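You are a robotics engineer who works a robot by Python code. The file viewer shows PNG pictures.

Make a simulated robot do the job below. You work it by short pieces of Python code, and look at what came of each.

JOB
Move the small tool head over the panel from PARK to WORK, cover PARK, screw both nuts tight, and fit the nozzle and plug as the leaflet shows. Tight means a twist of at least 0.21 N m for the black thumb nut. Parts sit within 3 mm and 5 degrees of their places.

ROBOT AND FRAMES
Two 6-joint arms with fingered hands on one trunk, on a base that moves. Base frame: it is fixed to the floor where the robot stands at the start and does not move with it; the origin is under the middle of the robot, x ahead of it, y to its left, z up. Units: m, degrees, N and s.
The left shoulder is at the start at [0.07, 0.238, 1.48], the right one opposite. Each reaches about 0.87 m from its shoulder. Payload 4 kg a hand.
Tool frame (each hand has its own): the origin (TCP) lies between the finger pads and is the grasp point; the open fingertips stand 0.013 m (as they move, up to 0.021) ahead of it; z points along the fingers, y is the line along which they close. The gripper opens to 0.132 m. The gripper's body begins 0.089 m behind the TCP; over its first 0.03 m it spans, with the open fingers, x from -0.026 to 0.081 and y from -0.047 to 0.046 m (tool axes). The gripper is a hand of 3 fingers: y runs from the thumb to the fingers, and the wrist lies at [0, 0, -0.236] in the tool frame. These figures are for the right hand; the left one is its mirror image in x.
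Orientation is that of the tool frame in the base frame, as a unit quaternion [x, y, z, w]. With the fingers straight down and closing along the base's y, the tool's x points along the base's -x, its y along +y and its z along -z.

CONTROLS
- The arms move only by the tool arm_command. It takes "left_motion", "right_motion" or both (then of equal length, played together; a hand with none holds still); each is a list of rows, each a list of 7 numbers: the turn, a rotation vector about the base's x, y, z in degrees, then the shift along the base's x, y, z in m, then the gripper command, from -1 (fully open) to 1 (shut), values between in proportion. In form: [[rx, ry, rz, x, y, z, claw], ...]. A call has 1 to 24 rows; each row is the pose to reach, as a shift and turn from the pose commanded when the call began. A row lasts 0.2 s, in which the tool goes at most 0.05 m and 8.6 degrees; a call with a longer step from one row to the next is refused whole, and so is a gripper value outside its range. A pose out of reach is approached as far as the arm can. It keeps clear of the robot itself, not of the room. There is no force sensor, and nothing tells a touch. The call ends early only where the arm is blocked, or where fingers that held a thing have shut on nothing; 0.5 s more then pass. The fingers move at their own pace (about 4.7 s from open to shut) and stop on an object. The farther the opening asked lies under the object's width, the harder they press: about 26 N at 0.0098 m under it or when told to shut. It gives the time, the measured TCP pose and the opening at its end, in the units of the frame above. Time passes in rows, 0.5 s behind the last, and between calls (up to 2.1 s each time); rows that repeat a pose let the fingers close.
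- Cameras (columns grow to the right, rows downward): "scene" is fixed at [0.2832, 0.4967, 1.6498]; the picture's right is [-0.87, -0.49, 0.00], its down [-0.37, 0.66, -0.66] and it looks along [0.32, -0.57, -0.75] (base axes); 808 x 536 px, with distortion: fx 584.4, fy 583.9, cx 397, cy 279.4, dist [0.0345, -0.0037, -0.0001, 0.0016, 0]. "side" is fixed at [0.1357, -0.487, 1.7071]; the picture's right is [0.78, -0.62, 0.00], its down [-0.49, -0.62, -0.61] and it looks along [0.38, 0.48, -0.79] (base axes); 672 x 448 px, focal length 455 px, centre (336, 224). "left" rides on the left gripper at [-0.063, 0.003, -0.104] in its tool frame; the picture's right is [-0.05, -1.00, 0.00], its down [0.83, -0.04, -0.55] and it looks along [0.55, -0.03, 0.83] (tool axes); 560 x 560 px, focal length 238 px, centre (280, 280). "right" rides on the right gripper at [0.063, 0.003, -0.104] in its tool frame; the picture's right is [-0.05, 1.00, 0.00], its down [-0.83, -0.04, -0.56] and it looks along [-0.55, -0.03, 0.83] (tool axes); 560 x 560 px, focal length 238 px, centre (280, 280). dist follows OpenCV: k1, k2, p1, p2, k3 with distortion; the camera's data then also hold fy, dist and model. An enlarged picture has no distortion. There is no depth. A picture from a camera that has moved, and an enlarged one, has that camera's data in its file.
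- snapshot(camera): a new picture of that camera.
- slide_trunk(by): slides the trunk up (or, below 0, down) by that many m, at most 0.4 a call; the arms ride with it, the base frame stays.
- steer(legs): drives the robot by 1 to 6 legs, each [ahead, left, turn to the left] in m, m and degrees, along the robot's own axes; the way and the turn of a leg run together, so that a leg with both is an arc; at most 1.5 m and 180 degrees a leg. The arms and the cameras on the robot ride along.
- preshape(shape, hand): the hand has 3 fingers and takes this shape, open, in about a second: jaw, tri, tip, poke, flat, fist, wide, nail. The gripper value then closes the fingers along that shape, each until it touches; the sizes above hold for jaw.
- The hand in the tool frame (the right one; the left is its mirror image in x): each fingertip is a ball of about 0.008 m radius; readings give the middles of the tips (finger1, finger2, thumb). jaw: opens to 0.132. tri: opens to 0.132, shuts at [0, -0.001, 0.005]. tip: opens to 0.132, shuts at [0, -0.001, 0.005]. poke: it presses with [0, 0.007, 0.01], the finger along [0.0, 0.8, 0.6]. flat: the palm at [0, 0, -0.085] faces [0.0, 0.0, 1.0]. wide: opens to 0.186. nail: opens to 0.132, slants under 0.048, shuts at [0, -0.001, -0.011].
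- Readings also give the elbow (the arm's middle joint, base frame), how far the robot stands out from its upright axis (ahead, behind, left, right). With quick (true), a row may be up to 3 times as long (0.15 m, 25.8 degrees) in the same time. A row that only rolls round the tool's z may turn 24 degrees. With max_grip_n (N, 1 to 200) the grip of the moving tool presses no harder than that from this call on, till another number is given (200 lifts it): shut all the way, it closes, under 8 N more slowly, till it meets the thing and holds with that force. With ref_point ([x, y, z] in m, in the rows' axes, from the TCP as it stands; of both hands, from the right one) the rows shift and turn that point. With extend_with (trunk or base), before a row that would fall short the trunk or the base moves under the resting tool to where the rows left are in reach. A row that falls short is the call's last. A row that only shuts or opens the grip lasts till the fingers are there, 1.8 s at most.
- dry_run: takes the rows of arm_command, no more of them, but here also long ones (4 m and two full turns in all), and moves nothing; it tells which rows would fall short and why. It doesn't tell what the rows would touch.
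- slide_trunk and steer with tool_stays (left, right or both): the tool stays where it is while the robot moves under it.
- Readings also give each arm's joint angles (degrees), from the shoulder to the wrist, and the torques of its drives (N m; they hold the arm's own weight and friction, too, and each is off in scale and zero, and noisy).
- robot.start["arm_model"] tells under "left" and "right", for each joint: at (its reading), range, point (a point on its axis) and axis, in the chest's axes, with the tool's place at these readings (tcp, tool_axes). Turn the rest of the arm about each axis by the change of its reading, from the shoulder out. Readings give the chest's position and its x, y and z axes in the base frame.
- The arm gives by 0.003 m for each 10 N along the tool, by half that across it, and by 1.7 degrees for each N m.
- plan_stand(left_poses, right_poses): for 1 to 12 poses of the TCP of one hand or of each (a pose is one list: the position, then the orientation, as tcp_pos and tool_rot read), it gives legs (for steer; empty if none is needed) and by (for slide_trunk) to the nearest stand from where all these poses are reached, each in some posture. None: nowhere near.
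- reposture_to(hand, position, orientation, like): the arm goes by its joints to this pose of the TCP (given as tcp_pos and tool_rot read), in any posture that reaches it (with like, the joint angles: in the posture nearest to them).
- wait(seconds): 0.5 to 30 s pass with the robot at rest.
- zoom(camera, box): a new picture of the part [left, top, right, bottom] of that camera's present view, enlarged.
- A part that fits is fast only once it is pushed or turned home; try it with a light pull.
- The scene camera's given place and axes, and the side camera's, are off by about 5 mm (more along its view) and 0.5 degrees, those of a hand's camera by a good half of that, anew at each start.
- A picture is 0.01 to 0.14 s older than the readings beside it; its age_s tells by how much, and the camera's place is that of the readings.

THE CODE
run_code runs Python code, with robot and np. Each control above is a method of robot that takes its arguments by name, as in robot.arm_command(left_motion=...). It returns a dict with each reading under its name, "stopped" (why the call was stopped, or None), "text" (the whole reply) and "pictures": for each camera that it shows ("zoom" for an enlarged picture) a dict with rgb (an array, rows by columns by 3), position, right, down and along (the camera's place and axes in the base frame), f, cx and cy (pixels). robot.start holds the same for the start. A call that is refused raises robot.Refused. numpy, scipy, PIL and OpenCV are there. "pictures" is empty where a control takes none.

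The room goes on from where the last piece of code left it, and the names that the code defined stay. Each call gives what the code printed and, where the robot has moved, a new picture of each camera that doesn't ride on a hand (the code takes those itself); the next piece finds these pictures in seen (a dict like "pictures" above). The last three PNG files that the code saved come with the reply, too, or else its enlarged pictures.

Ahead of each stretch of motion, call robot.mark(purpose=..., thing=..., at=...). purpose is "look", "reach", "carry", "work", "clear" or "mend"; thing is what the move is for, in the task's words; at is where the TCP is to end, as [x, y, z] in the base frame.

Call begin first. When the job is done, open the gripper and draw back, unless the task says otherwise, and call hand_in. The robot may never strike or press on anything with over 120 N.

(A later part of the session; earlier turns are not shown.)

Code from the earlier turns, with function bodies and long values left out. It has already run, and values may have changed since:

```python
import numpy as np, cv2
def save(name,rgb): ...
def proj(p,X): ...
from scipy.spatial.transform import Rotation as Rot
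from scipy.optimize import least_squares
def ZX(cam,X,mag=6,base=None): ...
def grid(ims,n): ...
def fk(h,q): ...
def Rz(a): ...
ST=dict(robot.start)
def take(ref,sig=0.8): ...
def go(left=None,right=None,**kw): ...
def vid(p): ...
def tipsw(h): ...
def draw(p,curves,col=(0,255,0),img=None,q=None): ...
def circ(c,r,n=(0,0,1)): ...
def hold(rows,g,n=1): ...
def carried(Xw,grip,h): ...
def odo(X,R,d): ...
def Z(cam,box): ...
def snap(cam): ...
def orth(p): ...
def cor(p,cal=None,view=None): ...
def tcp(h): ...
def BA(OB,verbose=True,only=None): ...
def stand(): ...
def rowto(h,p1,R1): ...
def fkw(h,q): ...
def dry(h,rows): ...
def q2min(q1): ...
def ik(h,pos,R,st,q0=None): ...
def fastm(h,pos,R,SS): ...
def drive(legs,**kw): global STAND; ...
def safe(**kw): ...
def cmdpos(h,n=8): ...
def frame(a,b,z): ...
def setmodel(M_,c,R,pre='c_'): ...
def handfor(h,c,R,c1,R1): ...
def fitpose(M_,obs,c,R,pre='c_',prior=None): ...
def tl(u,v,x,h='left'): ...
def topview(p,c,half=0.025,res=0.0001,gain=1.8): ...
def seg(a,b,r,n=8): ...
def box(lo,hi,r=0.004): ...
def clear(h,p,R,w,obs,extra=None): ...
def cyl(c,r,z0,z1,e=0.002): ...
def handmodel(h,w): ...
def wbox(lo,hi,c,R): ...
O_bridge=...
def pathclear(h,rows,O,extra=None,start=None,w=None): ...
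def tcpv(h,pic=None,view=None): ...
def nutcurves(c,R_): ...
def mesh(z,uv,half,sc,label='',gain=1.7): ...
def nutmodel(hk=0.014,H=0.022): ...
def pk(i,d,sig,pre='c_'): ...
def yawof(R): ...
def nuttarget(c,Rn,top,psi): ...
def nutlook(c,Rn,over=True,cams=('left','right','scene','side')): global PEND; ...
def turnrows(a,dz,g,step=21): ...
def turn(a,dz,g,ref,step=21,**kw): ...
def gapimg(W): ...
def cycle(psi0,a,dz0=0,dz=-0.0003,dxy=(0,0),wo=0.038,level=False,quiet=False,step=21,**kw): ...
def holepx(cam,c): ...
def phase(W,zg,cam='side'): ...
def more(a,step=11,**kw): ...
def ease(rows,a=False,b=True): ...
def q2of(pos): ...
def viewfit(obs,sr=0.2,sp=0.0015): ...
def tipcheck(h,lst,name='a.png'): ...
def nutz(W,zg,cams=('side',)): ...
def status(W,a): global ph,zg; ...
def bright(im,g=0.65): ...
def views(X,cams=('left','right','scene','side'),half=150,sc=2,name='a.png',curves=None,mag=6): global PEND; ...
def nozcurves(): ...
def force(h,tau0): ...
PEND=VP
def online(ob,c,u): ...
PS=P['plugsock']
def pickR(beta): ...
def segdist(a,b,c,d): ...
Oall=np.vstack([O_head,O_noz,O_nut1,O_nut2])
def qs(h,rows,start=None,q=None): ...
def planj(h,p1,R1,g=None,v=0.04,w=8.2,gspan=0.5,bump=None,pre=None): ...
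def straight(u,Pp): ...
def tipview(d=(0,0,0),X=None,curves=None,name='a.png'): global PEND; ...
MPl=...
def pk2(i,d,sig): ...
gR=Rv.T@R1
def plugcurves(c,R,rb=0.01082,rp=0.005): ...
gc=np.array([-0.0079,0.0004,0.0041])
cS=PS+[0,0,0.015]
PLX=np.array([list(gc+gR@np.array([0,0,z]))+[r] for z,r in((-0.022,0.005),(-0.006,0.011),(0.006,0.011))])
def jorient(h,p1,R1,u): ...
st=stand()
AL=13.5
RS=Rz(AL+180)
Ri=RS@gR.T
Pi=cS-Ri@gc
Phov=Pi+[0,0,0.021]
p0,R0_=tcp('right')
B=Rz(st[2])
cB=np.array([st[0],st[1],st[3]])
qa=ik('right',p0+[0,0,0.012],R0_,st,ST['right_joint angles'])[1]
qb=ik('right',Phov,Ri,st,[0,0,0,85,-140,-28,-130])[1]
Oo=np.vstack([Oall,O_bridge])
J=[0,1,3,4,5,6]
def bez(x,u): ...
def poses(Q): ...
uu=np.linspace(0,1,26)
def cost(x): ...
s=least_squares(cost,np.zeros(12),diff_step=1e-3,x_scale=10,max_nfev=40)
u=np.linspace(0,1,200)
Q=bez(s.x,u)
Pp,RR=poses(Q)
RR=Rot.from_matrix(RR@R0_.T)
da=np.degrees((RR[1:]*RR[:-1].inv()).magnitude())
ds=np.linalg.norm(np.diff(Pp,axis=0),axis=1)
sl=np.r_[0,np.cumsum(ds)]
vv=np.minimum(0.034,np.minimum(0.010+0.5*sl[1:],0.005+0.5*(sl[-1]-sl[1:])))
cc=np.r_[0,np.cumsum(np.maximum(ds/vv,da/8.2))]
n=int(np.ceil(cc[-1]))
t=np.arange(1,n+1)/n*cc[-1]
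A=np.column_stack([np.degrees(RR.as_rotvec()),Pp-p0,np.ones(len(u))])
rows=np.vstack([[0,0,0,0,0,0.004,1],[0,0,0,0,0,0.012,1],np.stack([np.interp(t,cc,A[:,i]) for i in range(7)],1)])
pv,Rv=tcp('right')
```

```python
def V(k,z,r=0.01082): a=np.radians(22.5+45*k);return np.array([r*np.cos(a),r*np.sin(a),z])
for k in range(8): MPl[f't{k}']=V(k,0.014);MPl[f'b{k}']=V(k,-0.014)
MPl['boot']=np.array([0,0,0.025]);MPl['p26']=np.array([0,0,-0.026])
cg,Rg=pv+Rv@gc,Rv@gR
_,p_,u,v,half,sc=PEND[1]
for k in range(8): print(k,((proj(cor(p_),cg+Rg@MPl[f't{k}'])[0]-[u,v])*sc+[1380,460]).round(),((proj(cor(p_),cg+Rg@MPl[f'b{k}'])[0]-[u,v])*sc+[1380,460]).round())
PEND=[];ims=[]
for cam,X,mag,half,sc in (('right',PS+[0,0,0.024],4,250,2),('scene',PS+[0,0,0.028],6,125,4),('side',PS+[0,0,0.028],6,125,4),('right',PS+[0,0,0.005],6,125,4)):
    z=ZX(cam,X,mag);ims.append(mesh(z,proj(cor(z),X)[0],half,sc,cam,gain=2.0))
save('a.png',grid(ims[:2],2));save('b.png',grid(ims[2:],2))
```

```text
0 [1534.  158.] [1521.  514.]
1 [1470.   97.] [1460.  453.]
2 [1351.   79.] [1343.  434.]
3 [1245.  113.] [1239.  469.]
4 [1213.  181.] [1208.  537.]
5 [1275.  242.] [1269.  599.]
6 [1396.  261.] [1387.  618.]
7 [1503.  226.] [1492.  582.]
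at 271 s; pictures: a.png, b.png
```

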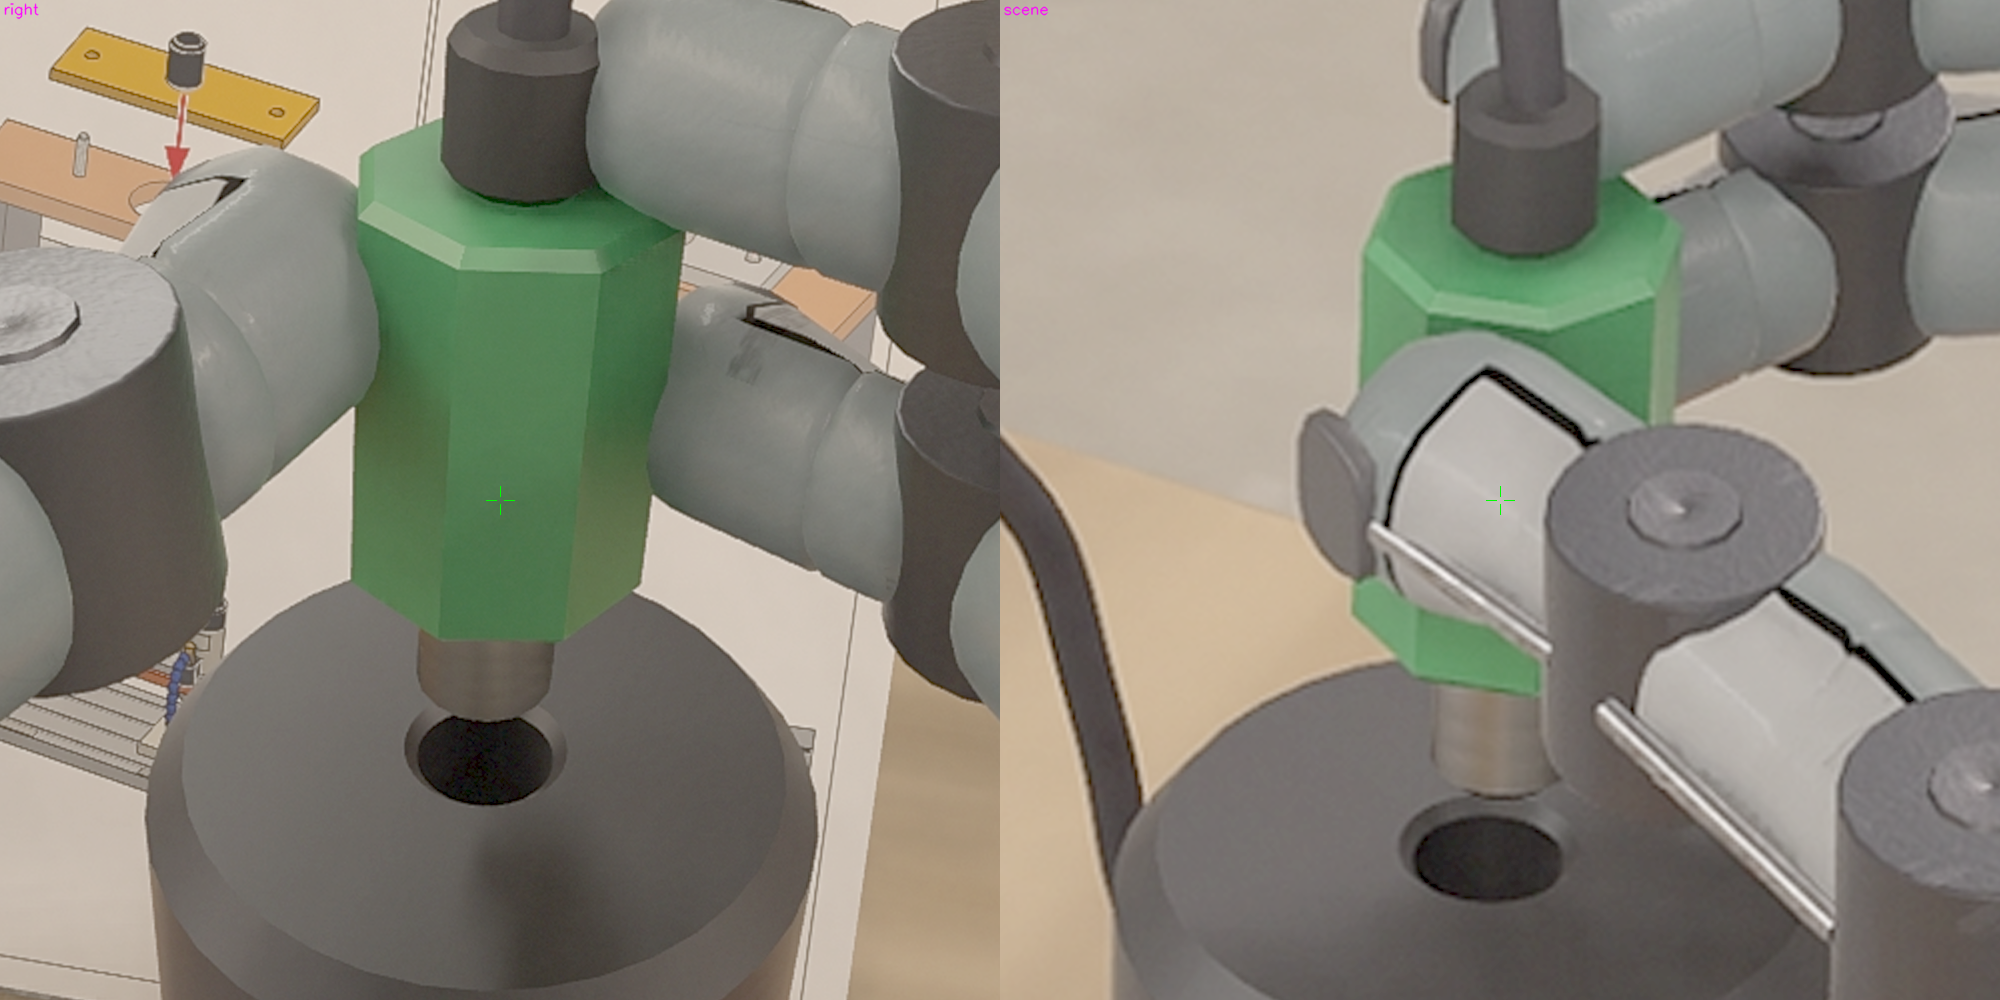

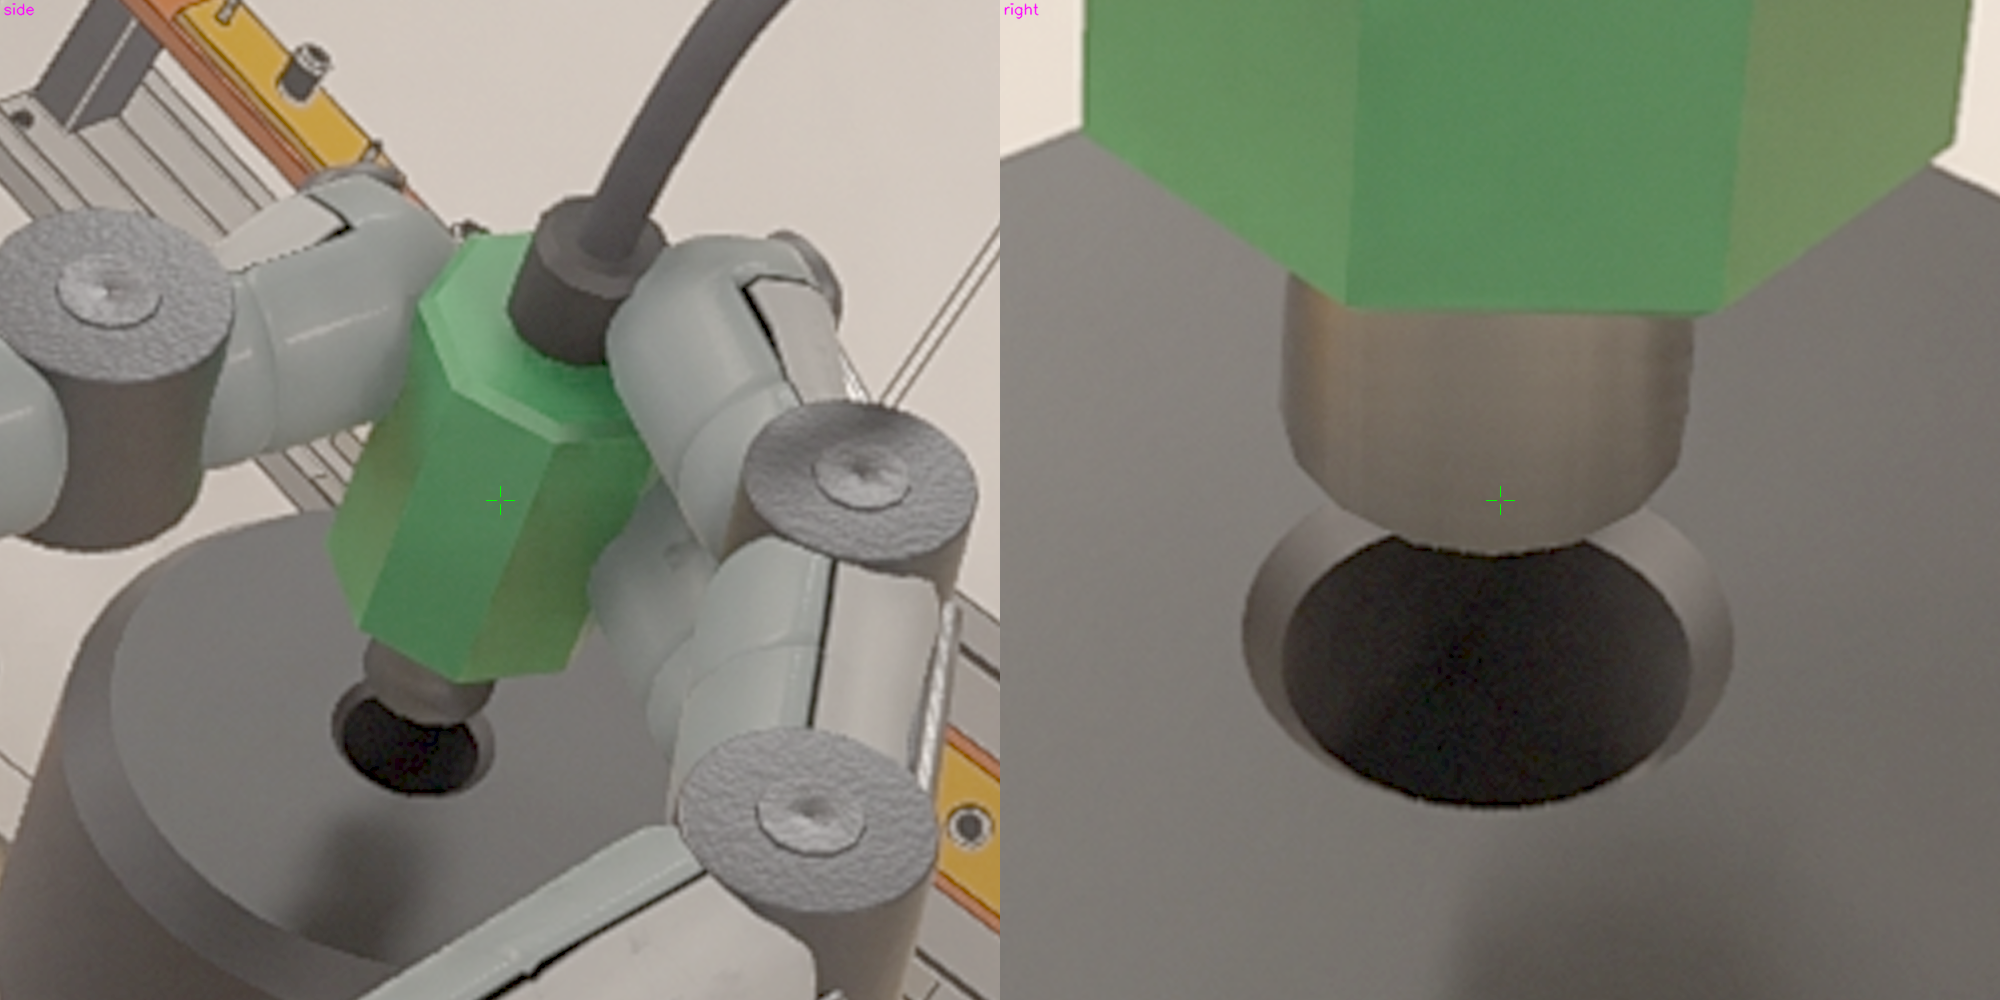

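```python
def pk3(i,uv,sig):
    o=pk2(i,{'x':uv},sig);o[0][0]='plugsock';return o
obs=pk2(0,{'t7':(457,268),'t0':(603,272),'t6':(358,216),'b7':(440,637),'b0':(565,639),'b6':(351,579),'b1':(642,584)},1.0)+pk3(0,(486,748),0.7)
obs+=pk2(1,{'t4':(1363,254),'t5':(1428,314),'t6':(1549,333),'t7':(1655,296),'t0':(1684,229),'b4':(1352,612),'b5':(1415,675),'b6':(1535,694)},0.7)+pk3(1,(1485,848),0.7)
obs+=pk2(2,{'t6':(419,305),'t7':(455,389),'t0':(555,444),'b6':(328,543),'b7':(361,626),'b0':(461,682),'b1':(567,671)},0.7)+pk3(2,(413,734),0.7)
obs+=pk2(3,{'p26':(1485,415)},1.0)+pk3(3,(1487,636),0.7)
c1,R1=fitpose(MPl,obs,cg,Rg)
print('axis',R1[:,2],'pin end rel',(c1+R1@MPl['pin']-PS)*1000)
```

```text
res [ 1.2 -0.1 -0.3 -0.3 -0.   0.3 -0.2  0.9  0.   0.3 -0.   1.2  0.3  0.1
 -0.7  0.  -0.5 -0.7 -0.3 -0.5  0.  -0.8 -0.1 -0.  -0.7 -0.1 -0.7  0.2
 -0.3 -0.5 -0.5 -0.7  1.6 -1.  -0.8 -0.5 -1.   0.2  0.1 -0.3 -1.1  0.3
 -0.7  1.1 -0.8  0.  -0.5 -0.   0.1  0.4  0.5 -1.  -0.5 -0.5  0.4 -0.6
  0.5  0.5  0.7  0.7] 
sd [0.0001 0.0001 0.0001 0.1431 0.161  0.3092] 
pose [ 0.6518 -0.2326  1.0954] [  -1.101     0.2493 -165.1594]
axis [ 0.0007 -0.0197  0.9998] pin end rel [-0.7174  0.1214  7.1051]
at 271 s; pictures: none, as the robot has not moved
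```

```python
tau0=np.array(ST['right_joint torques']);pv,Rv=tcp('right')
rv=np.cross(R1[:,2],[0,0,1]);dR=Rot.from_rotvec(rv).as_matrix()
pin=c1+R1@MPl['pin'];ptrue=c1-Rv@gc
d0=PS-(ptrue+dR@(pin-ptrue));print(np.degrees(rv),d0)
rows=np.array([list(np.degrees(rv))+list(d0+[0,0,z])+[1] for z in (0.004,0.001,-0.002,-0.006,-0.010,-0.013)])
if safe(right=rows):
    robot.mark(purpose='work',thing='plug',at=(pv+d0+[0,0,-0.012]).tolist())
    go(right=rows);force('right',tau0)
    RS=dR@R1
    views(PS+[0,0,0.012],cams=('right','scene','side'),half=110,sc=4,curves=plugcurves(cS,RS)[:2])
```

```text
[-1.128  -0.0411  0.    ] [ 0.0007  0.0006 -0.0071]
right 6 margins [8, 8, 8, 8, 8, 8] [ -11.   -1.    0.   92. -132.  -13. -145.]
right [ 0.6502 -0.2301  1.0882] z [0.9816 0.1904 0.0125] y [ 0.1875 -0.9749  0.1203] w 0.017 q [-11.3, -1.7, 0.0, 93.2, -133.7, -13.1, -144.2] tau [0.4, 1.6, 0.03, 2.42, 0.23, 0.73, 0.15] tips [[0.012, 0.014, 0.004], [-0.012, 0.0147, 0.005], [-0.0006, -0.0138, 0.0031]]
force by hand [  7.2   0.5 -11.1]
at 273 s; pictures: scene, side, a.png
```

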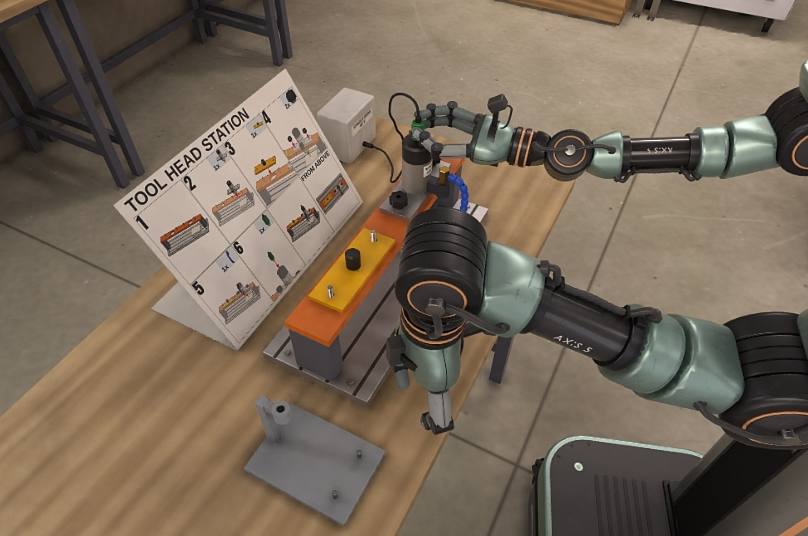

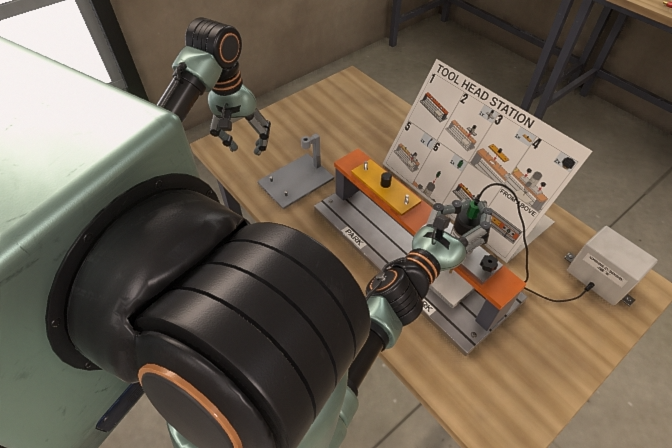

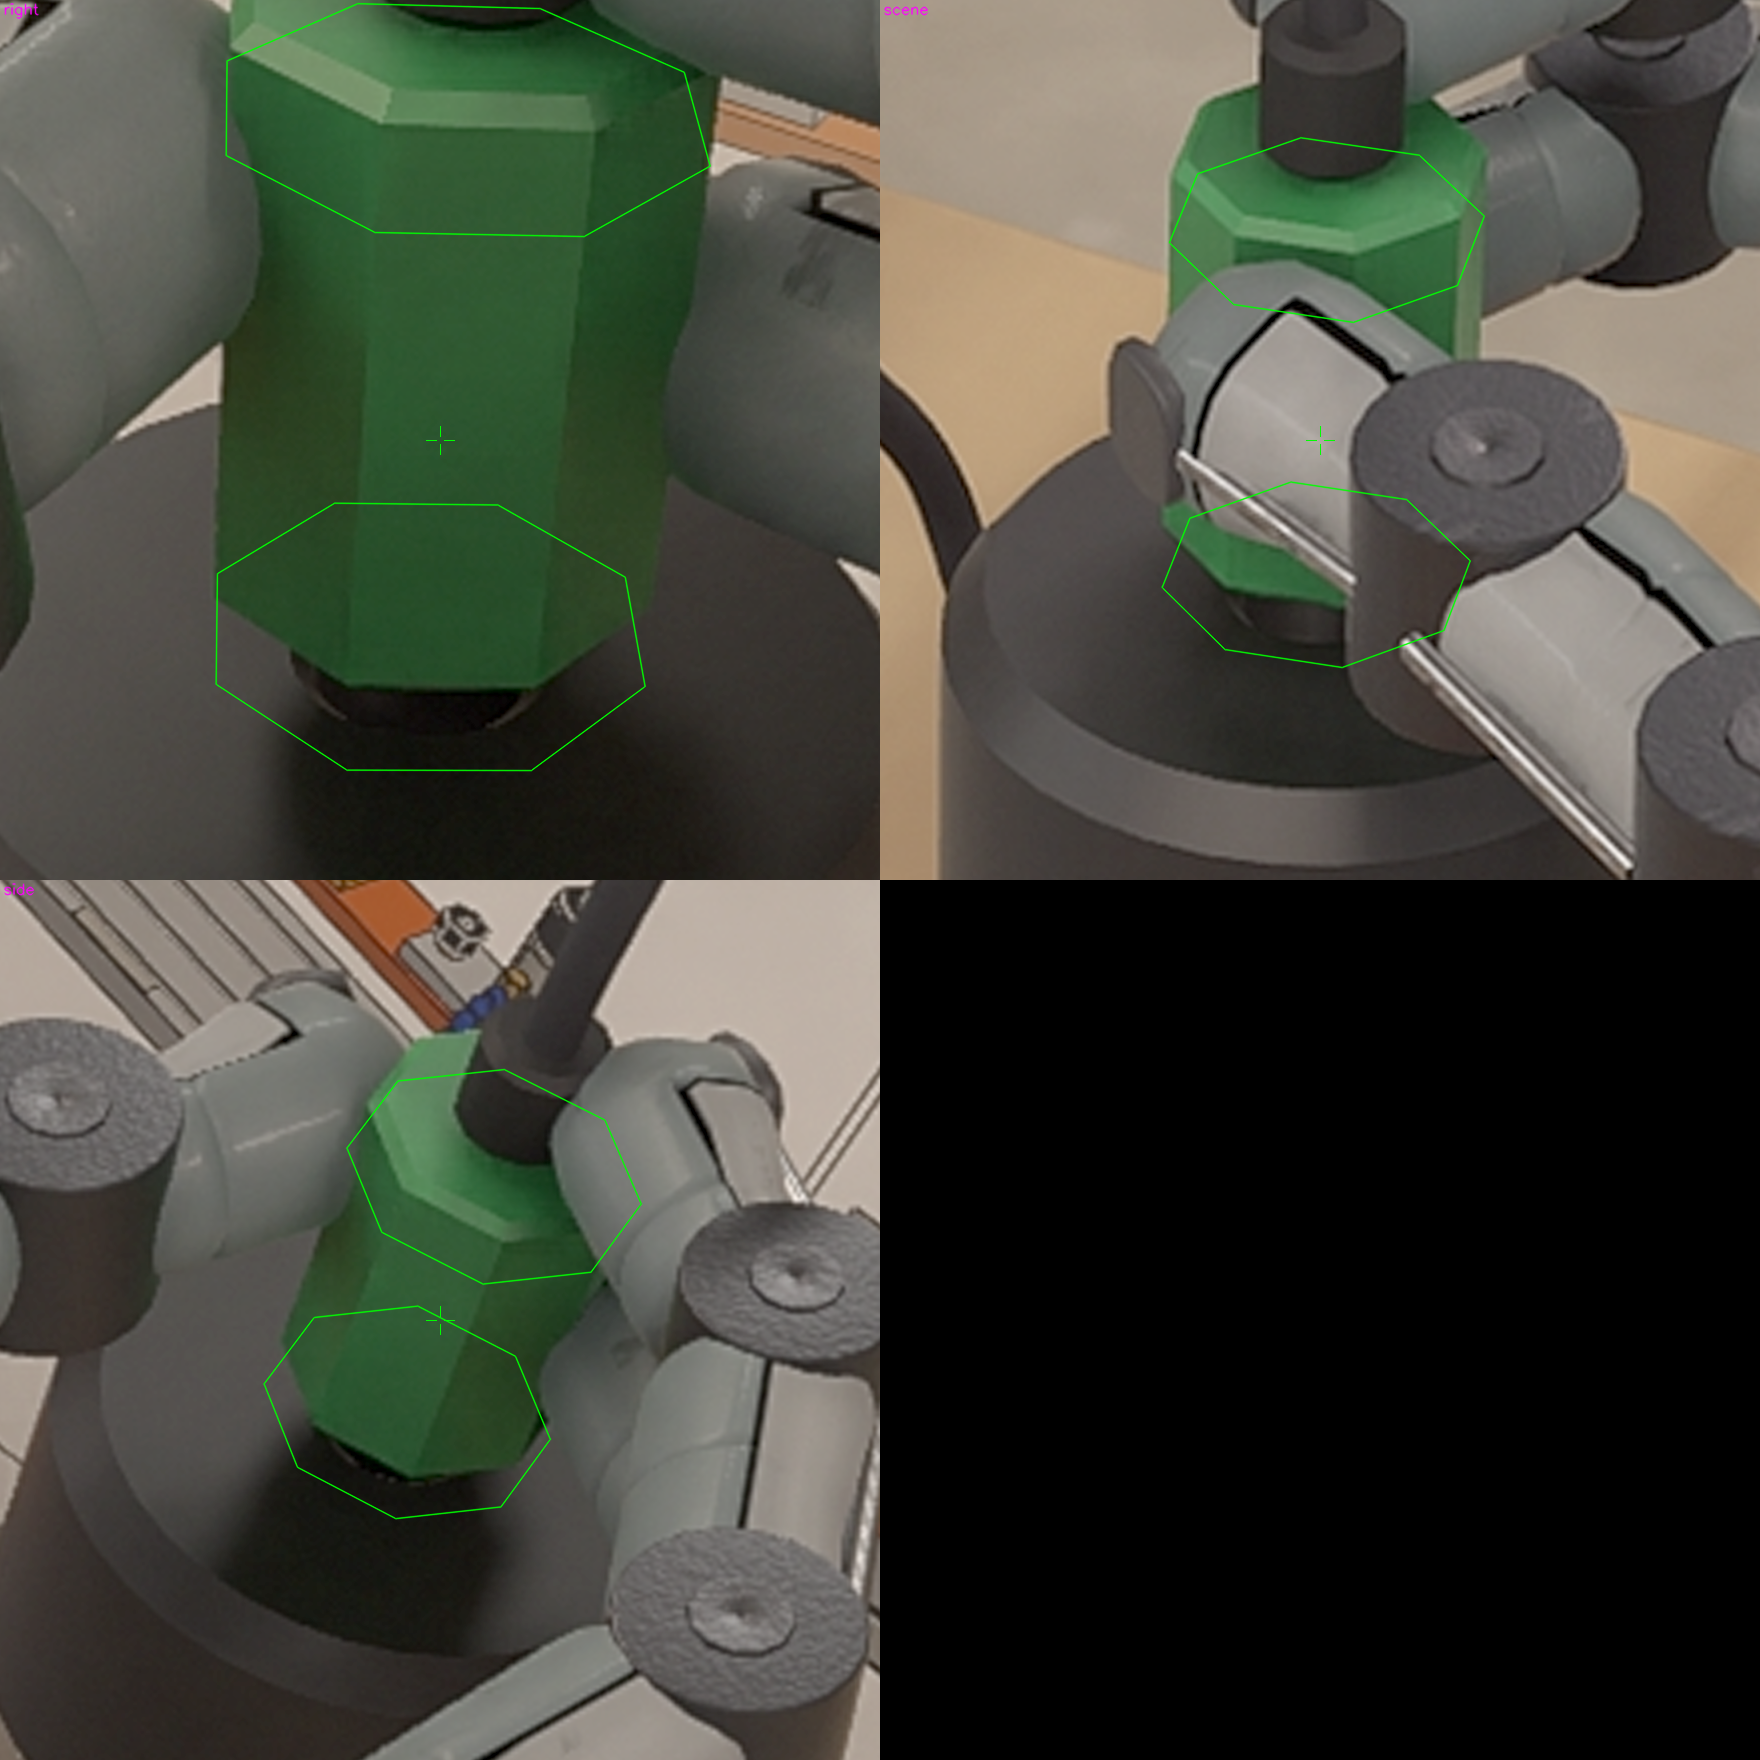

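```python
rows=np.array([[0,0,0,-0.0008,-0.0002,-0.002,1],[0,0,0,-0.0012,-0.0003,-0.004,1],[0,0,0,-0.0012,-0.0003,-0.0052,1]])
if safe(right=rows):
    go(right=rows);force('right',tau0)
    views(PS+[0,0,0.012],cams=('right','scene','side'),half=110,sc=4,curves=plugcurves(cS,RS)[:2])
```

```text
right 3 margins [7, 7, 7] [ -11.   -2.    0.   91. -137.  -14. -140.]
right [ 0.6492 -0.2301  1.0873] z [0.9811 0.1922 0.0209] y [ 0.1884 -0.9748  0.1198] w 0.0169 q [-11.2, -1.7, 0.0, 92.5, -136.5, -13.8, -141.4] tau [-2.15, 0.65, 0.25, -1.21, 0.3, 2.37, 0.21] tips [[0.012, 0.014, 0.004], [-0.0116, 0.0146, 0.0042], [-0.0006, -0.0138, 0.0031]]
force by hand [  7.5   3.3 -17.7]
at 274 s; pictures: scene, side, a.png
```

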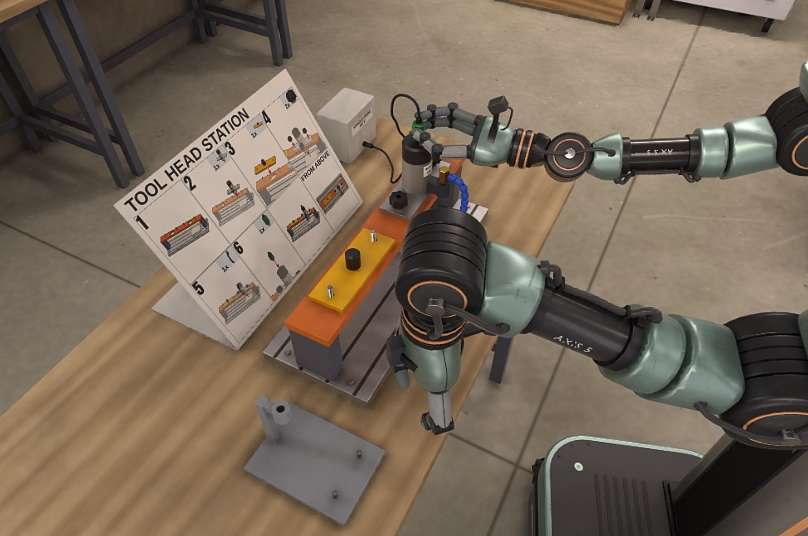

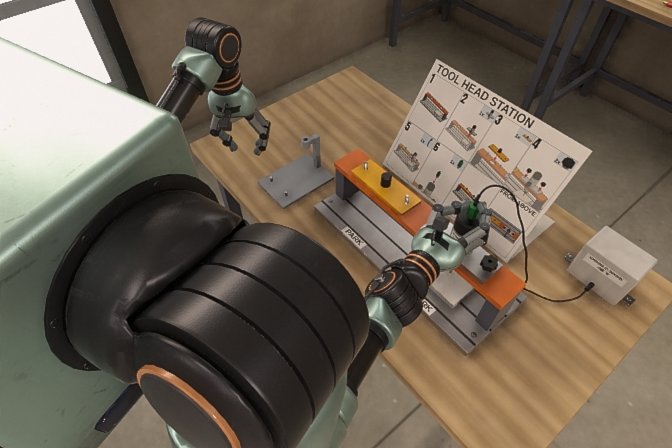

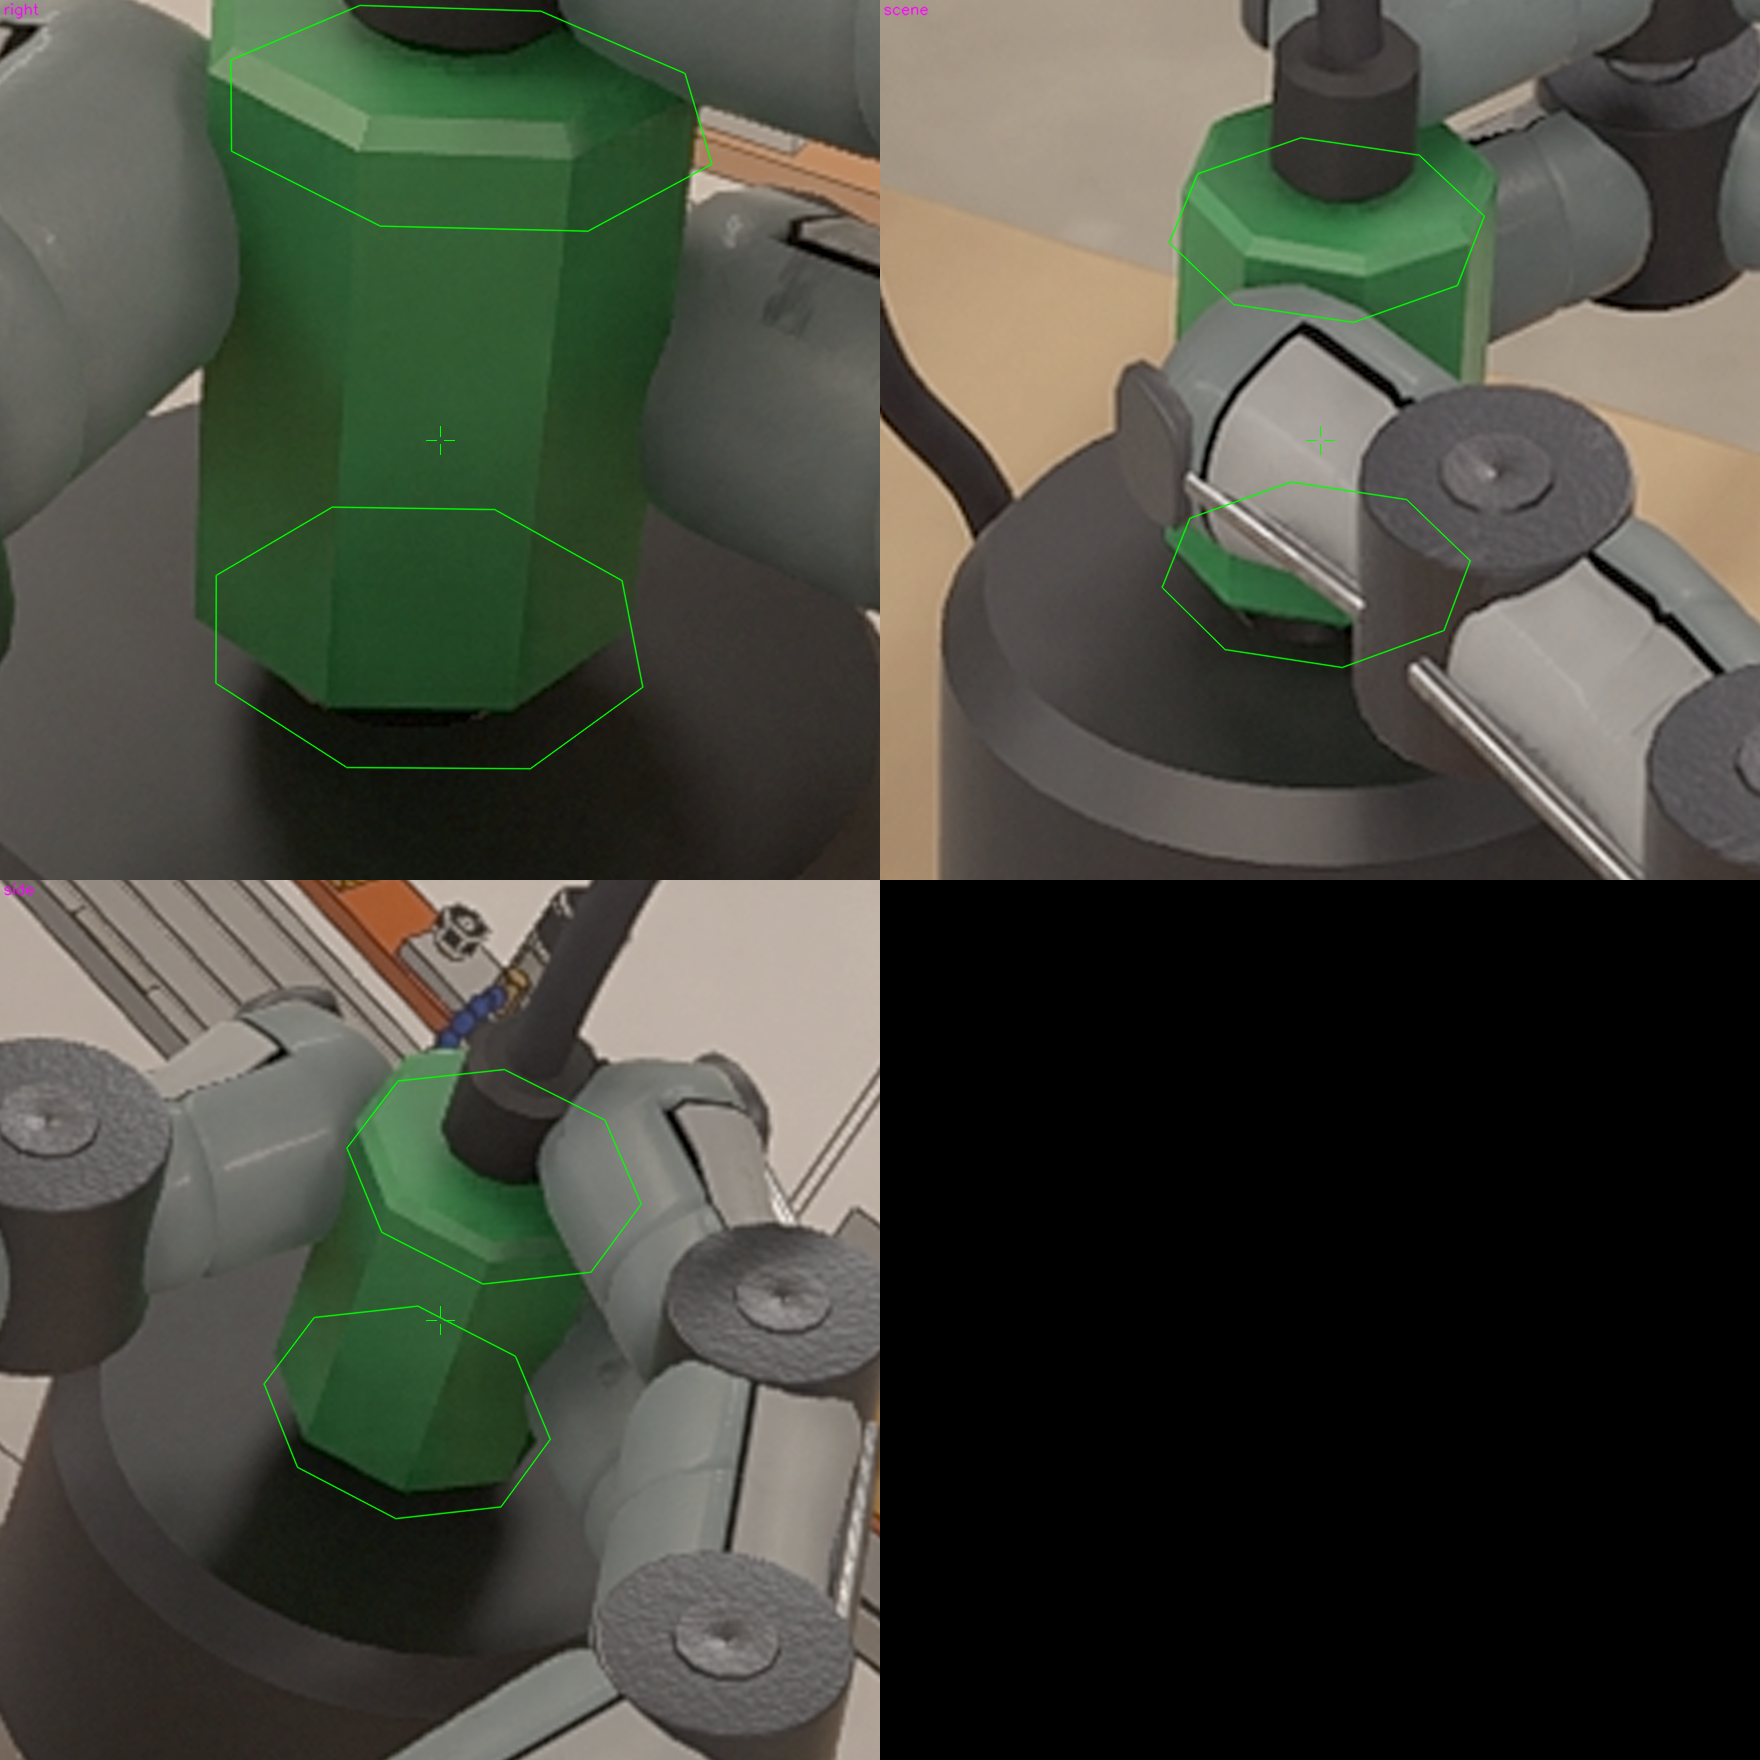

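```python
obs=pk2(0,{'t7':(361,151),'t0':(574,158),'t6':(209,72),'b7':(327,705),'b0':(516,707),'b6':(195,614)},0.7)
obs+=pk2(1,{'t4':(1180,195),'t5':(1245,255),'t6':(1365,275),'t7':(1471,238),'t0':(1499,171),'b4':(1166,541),'b5':(1229,606),'b6':(1347,625)},0.7)
obs+=pk2(2,{'t6':(356,1122),'t7':(391,1207),'t0':(491,1260),'b6':(273,1354),'b7':(305,1438),'b0':(406,1493),'b1':(511,1481)},0.7)
c2,R2=fitpose(MPl,obs,cS,RS);print('axis',R2[:,2],'rel',(c2-cS)*1000,'pin',(c2+R2@MPl['pin']-PS)*1000)
save('a.png',cv2.resize(Z('scene',[380,80,560,220])['rgb'],None,fx=1.8,fy=1.8));save('b.png',cv2.resize(Z('side',[405,175,525,285])['rgb'],None,fx=2,fy=2));save('c.png',cv2.resize(snap('right')['rgb'],None,fx=2,fy=2))
```

```text
res [ 0.4 -0.4  0.1 -0.5  0.7  0.4 -0.1 -0.4 -0.9 -0.2 -0.1  1.4  0.3 -0.7
  0.   0.3  0.1  0.2 -0.5  0.9 -0.8  0.3  0.2 -0.3  0.1 -1.  -0.2 -0.7
 -0.3  0.1 -0.5  0.3 -0.   0.1  0.1  0.4  0.4  0.7 -0.6 -0.4 -0.3 -0.5
 -0.4  0.1  0.2  1.3  0.1  0. ] 
sd [0.0001 0.0001 0.0001 0.1759 0.1992 0.3708] 
pose [ 0.652  -0.2324  1.08  ] [  -0.269     0.9495 -165.3263]
axis [-0.0148 -0.0087  0.9999] rel [-0.4518 -0.2288  3.689 ] pin [-0.0511  0.0072 -8.307 ]
at 274 s; pictures: a.png, b.png, c.png
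```

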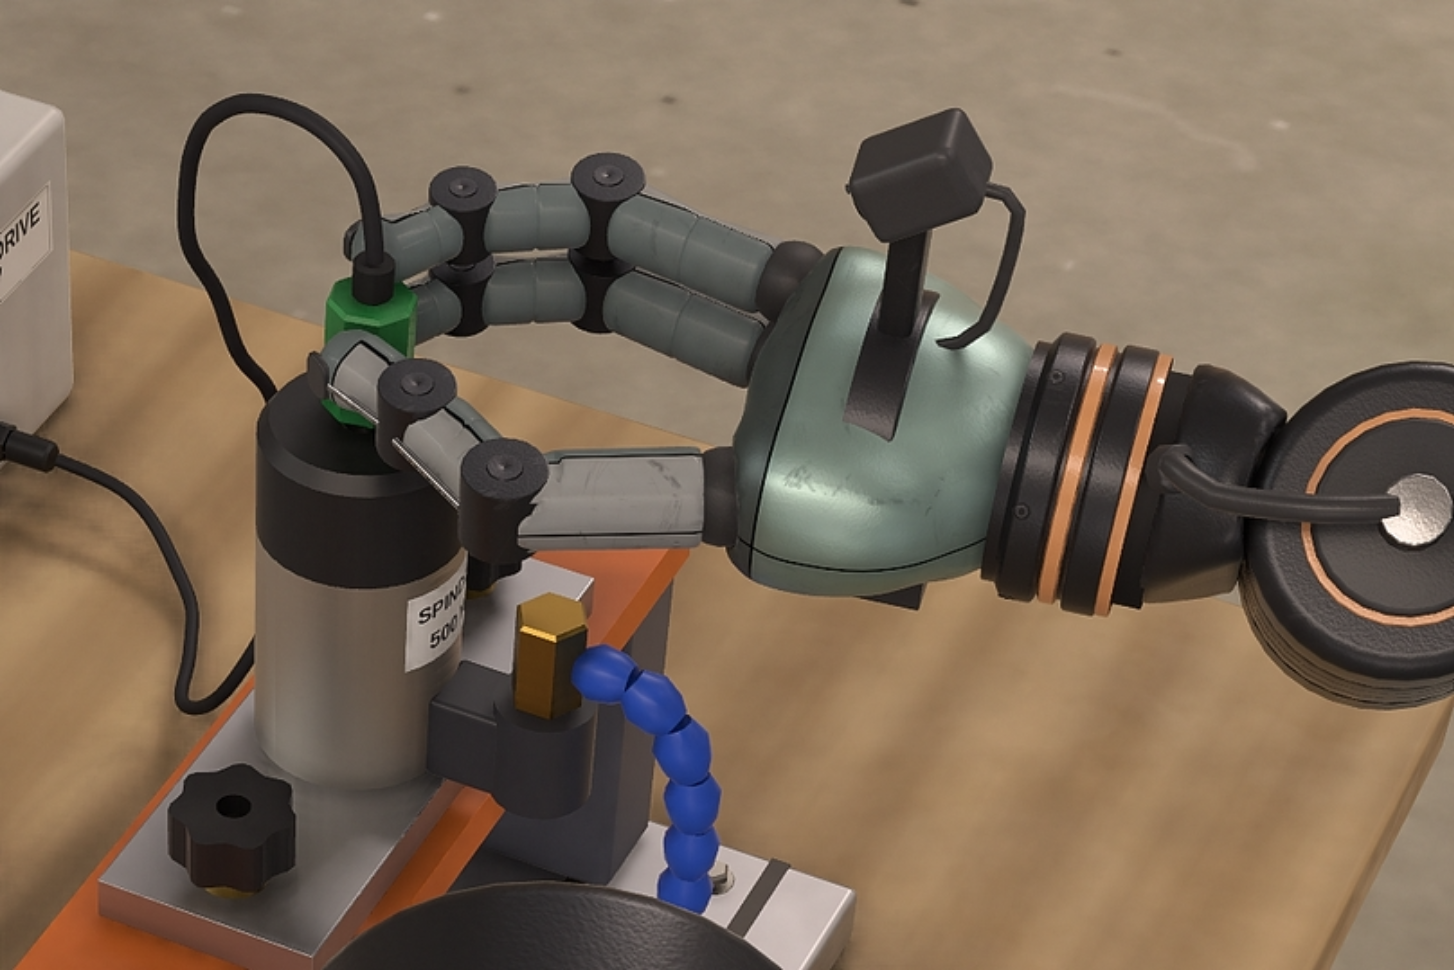

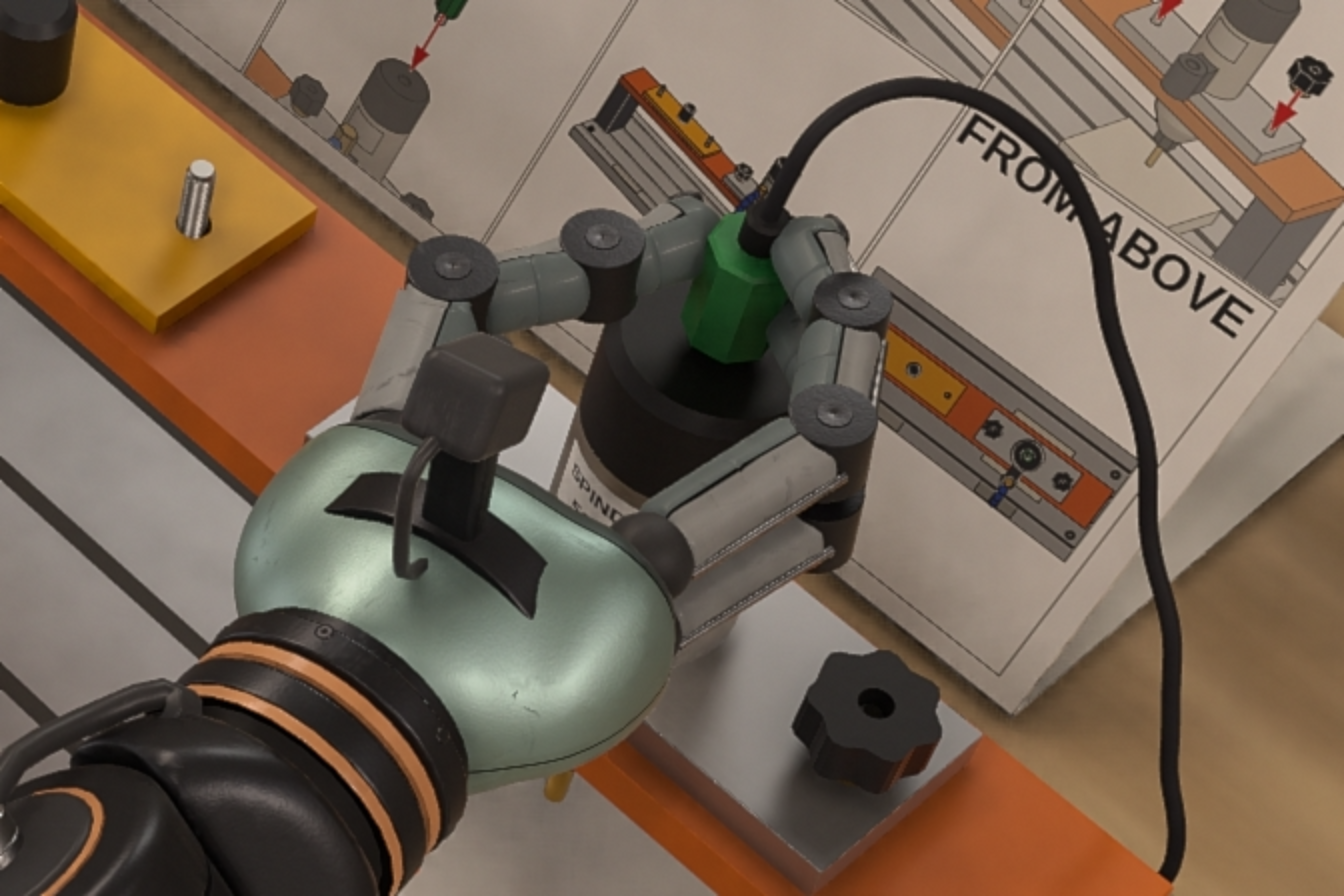

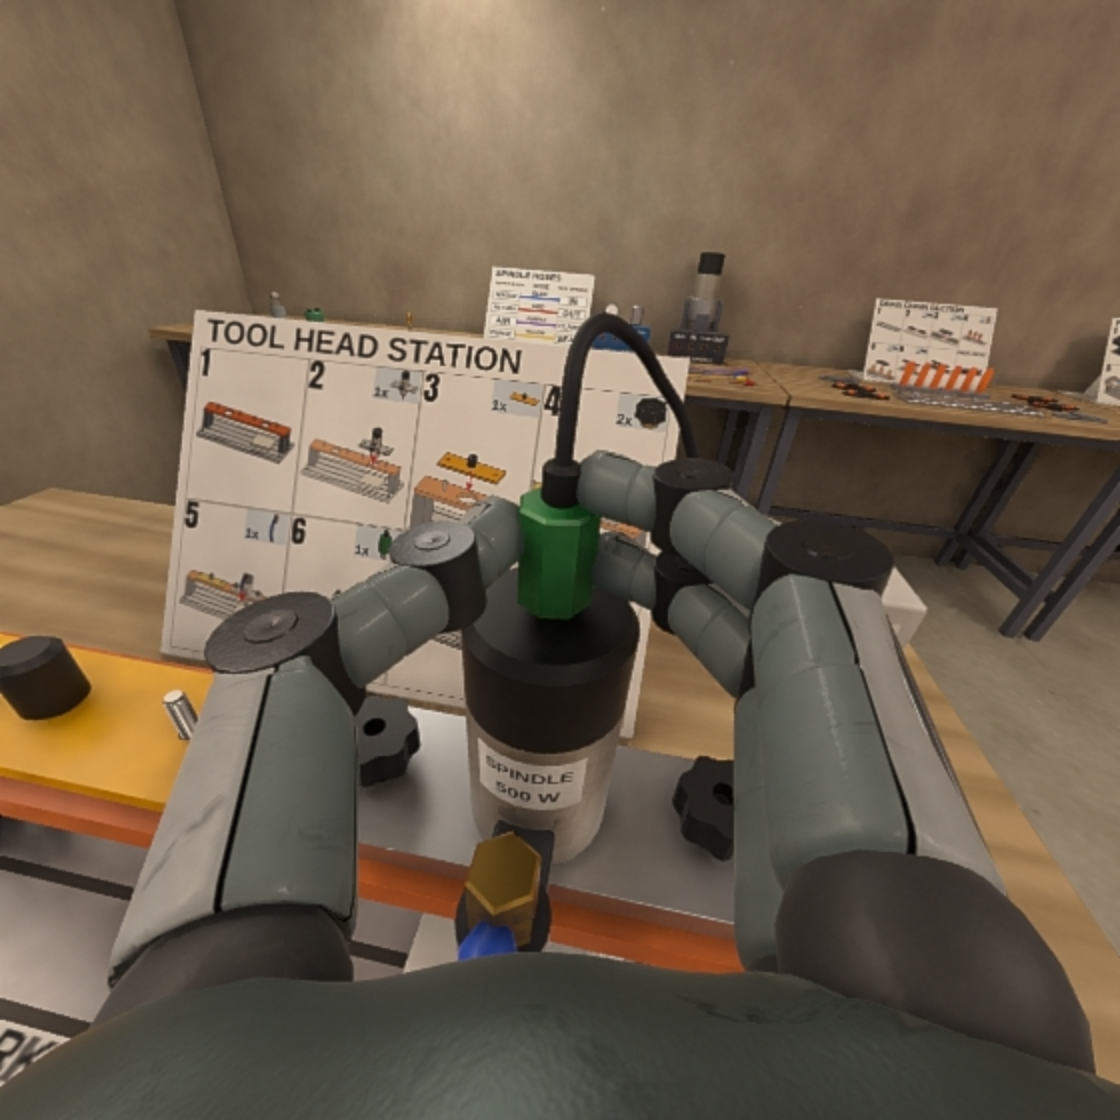

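```python
rv=np.degrees(np.cross(R2[:,2],[0,0,1]))*1.2;print(rv)
rows=np.array([list(rv*0.6)+[0,0,-0.002,1],list(rv)+[0,0,-0.004,1],list(rv)+[0,0,-0.0055,1]])
if safe(right=rows):
    go(right=rows);force('right',tau0)
    views(PS+[0,0,0.012],cams=('right','scene','side'),half=110,sc=4,curves=plugcurves(cS,RS)[:2])
```

```text
[-0.6009  1.0204  0.    ]
right 3 margins [7, 7, 7] [ -11.   -2.    0.   91. -134.  -13. -144.]
right [ 0.6495 -0.2311  1.0838] z [0.9818 0.1897 0.0004] y [ 0.1881 -0.9738  0.1276] w 0.0169 q [-11.0, -1.6, 0.0, 92.4, -132.4, -13.0, -145.8] tau [-2.73, 1.22, 0.21, -2.36, 0.44, 2.52, 0.14] tips [[0.012, 0.014, 0.004], [-0.0116, 0.0146, 0.0042], [-0.0006, -0.0138, 0.0031]]
force by hand [ 11.2   3.2 -20.7]
at 275 s; pictures: scene, side, a.png
```

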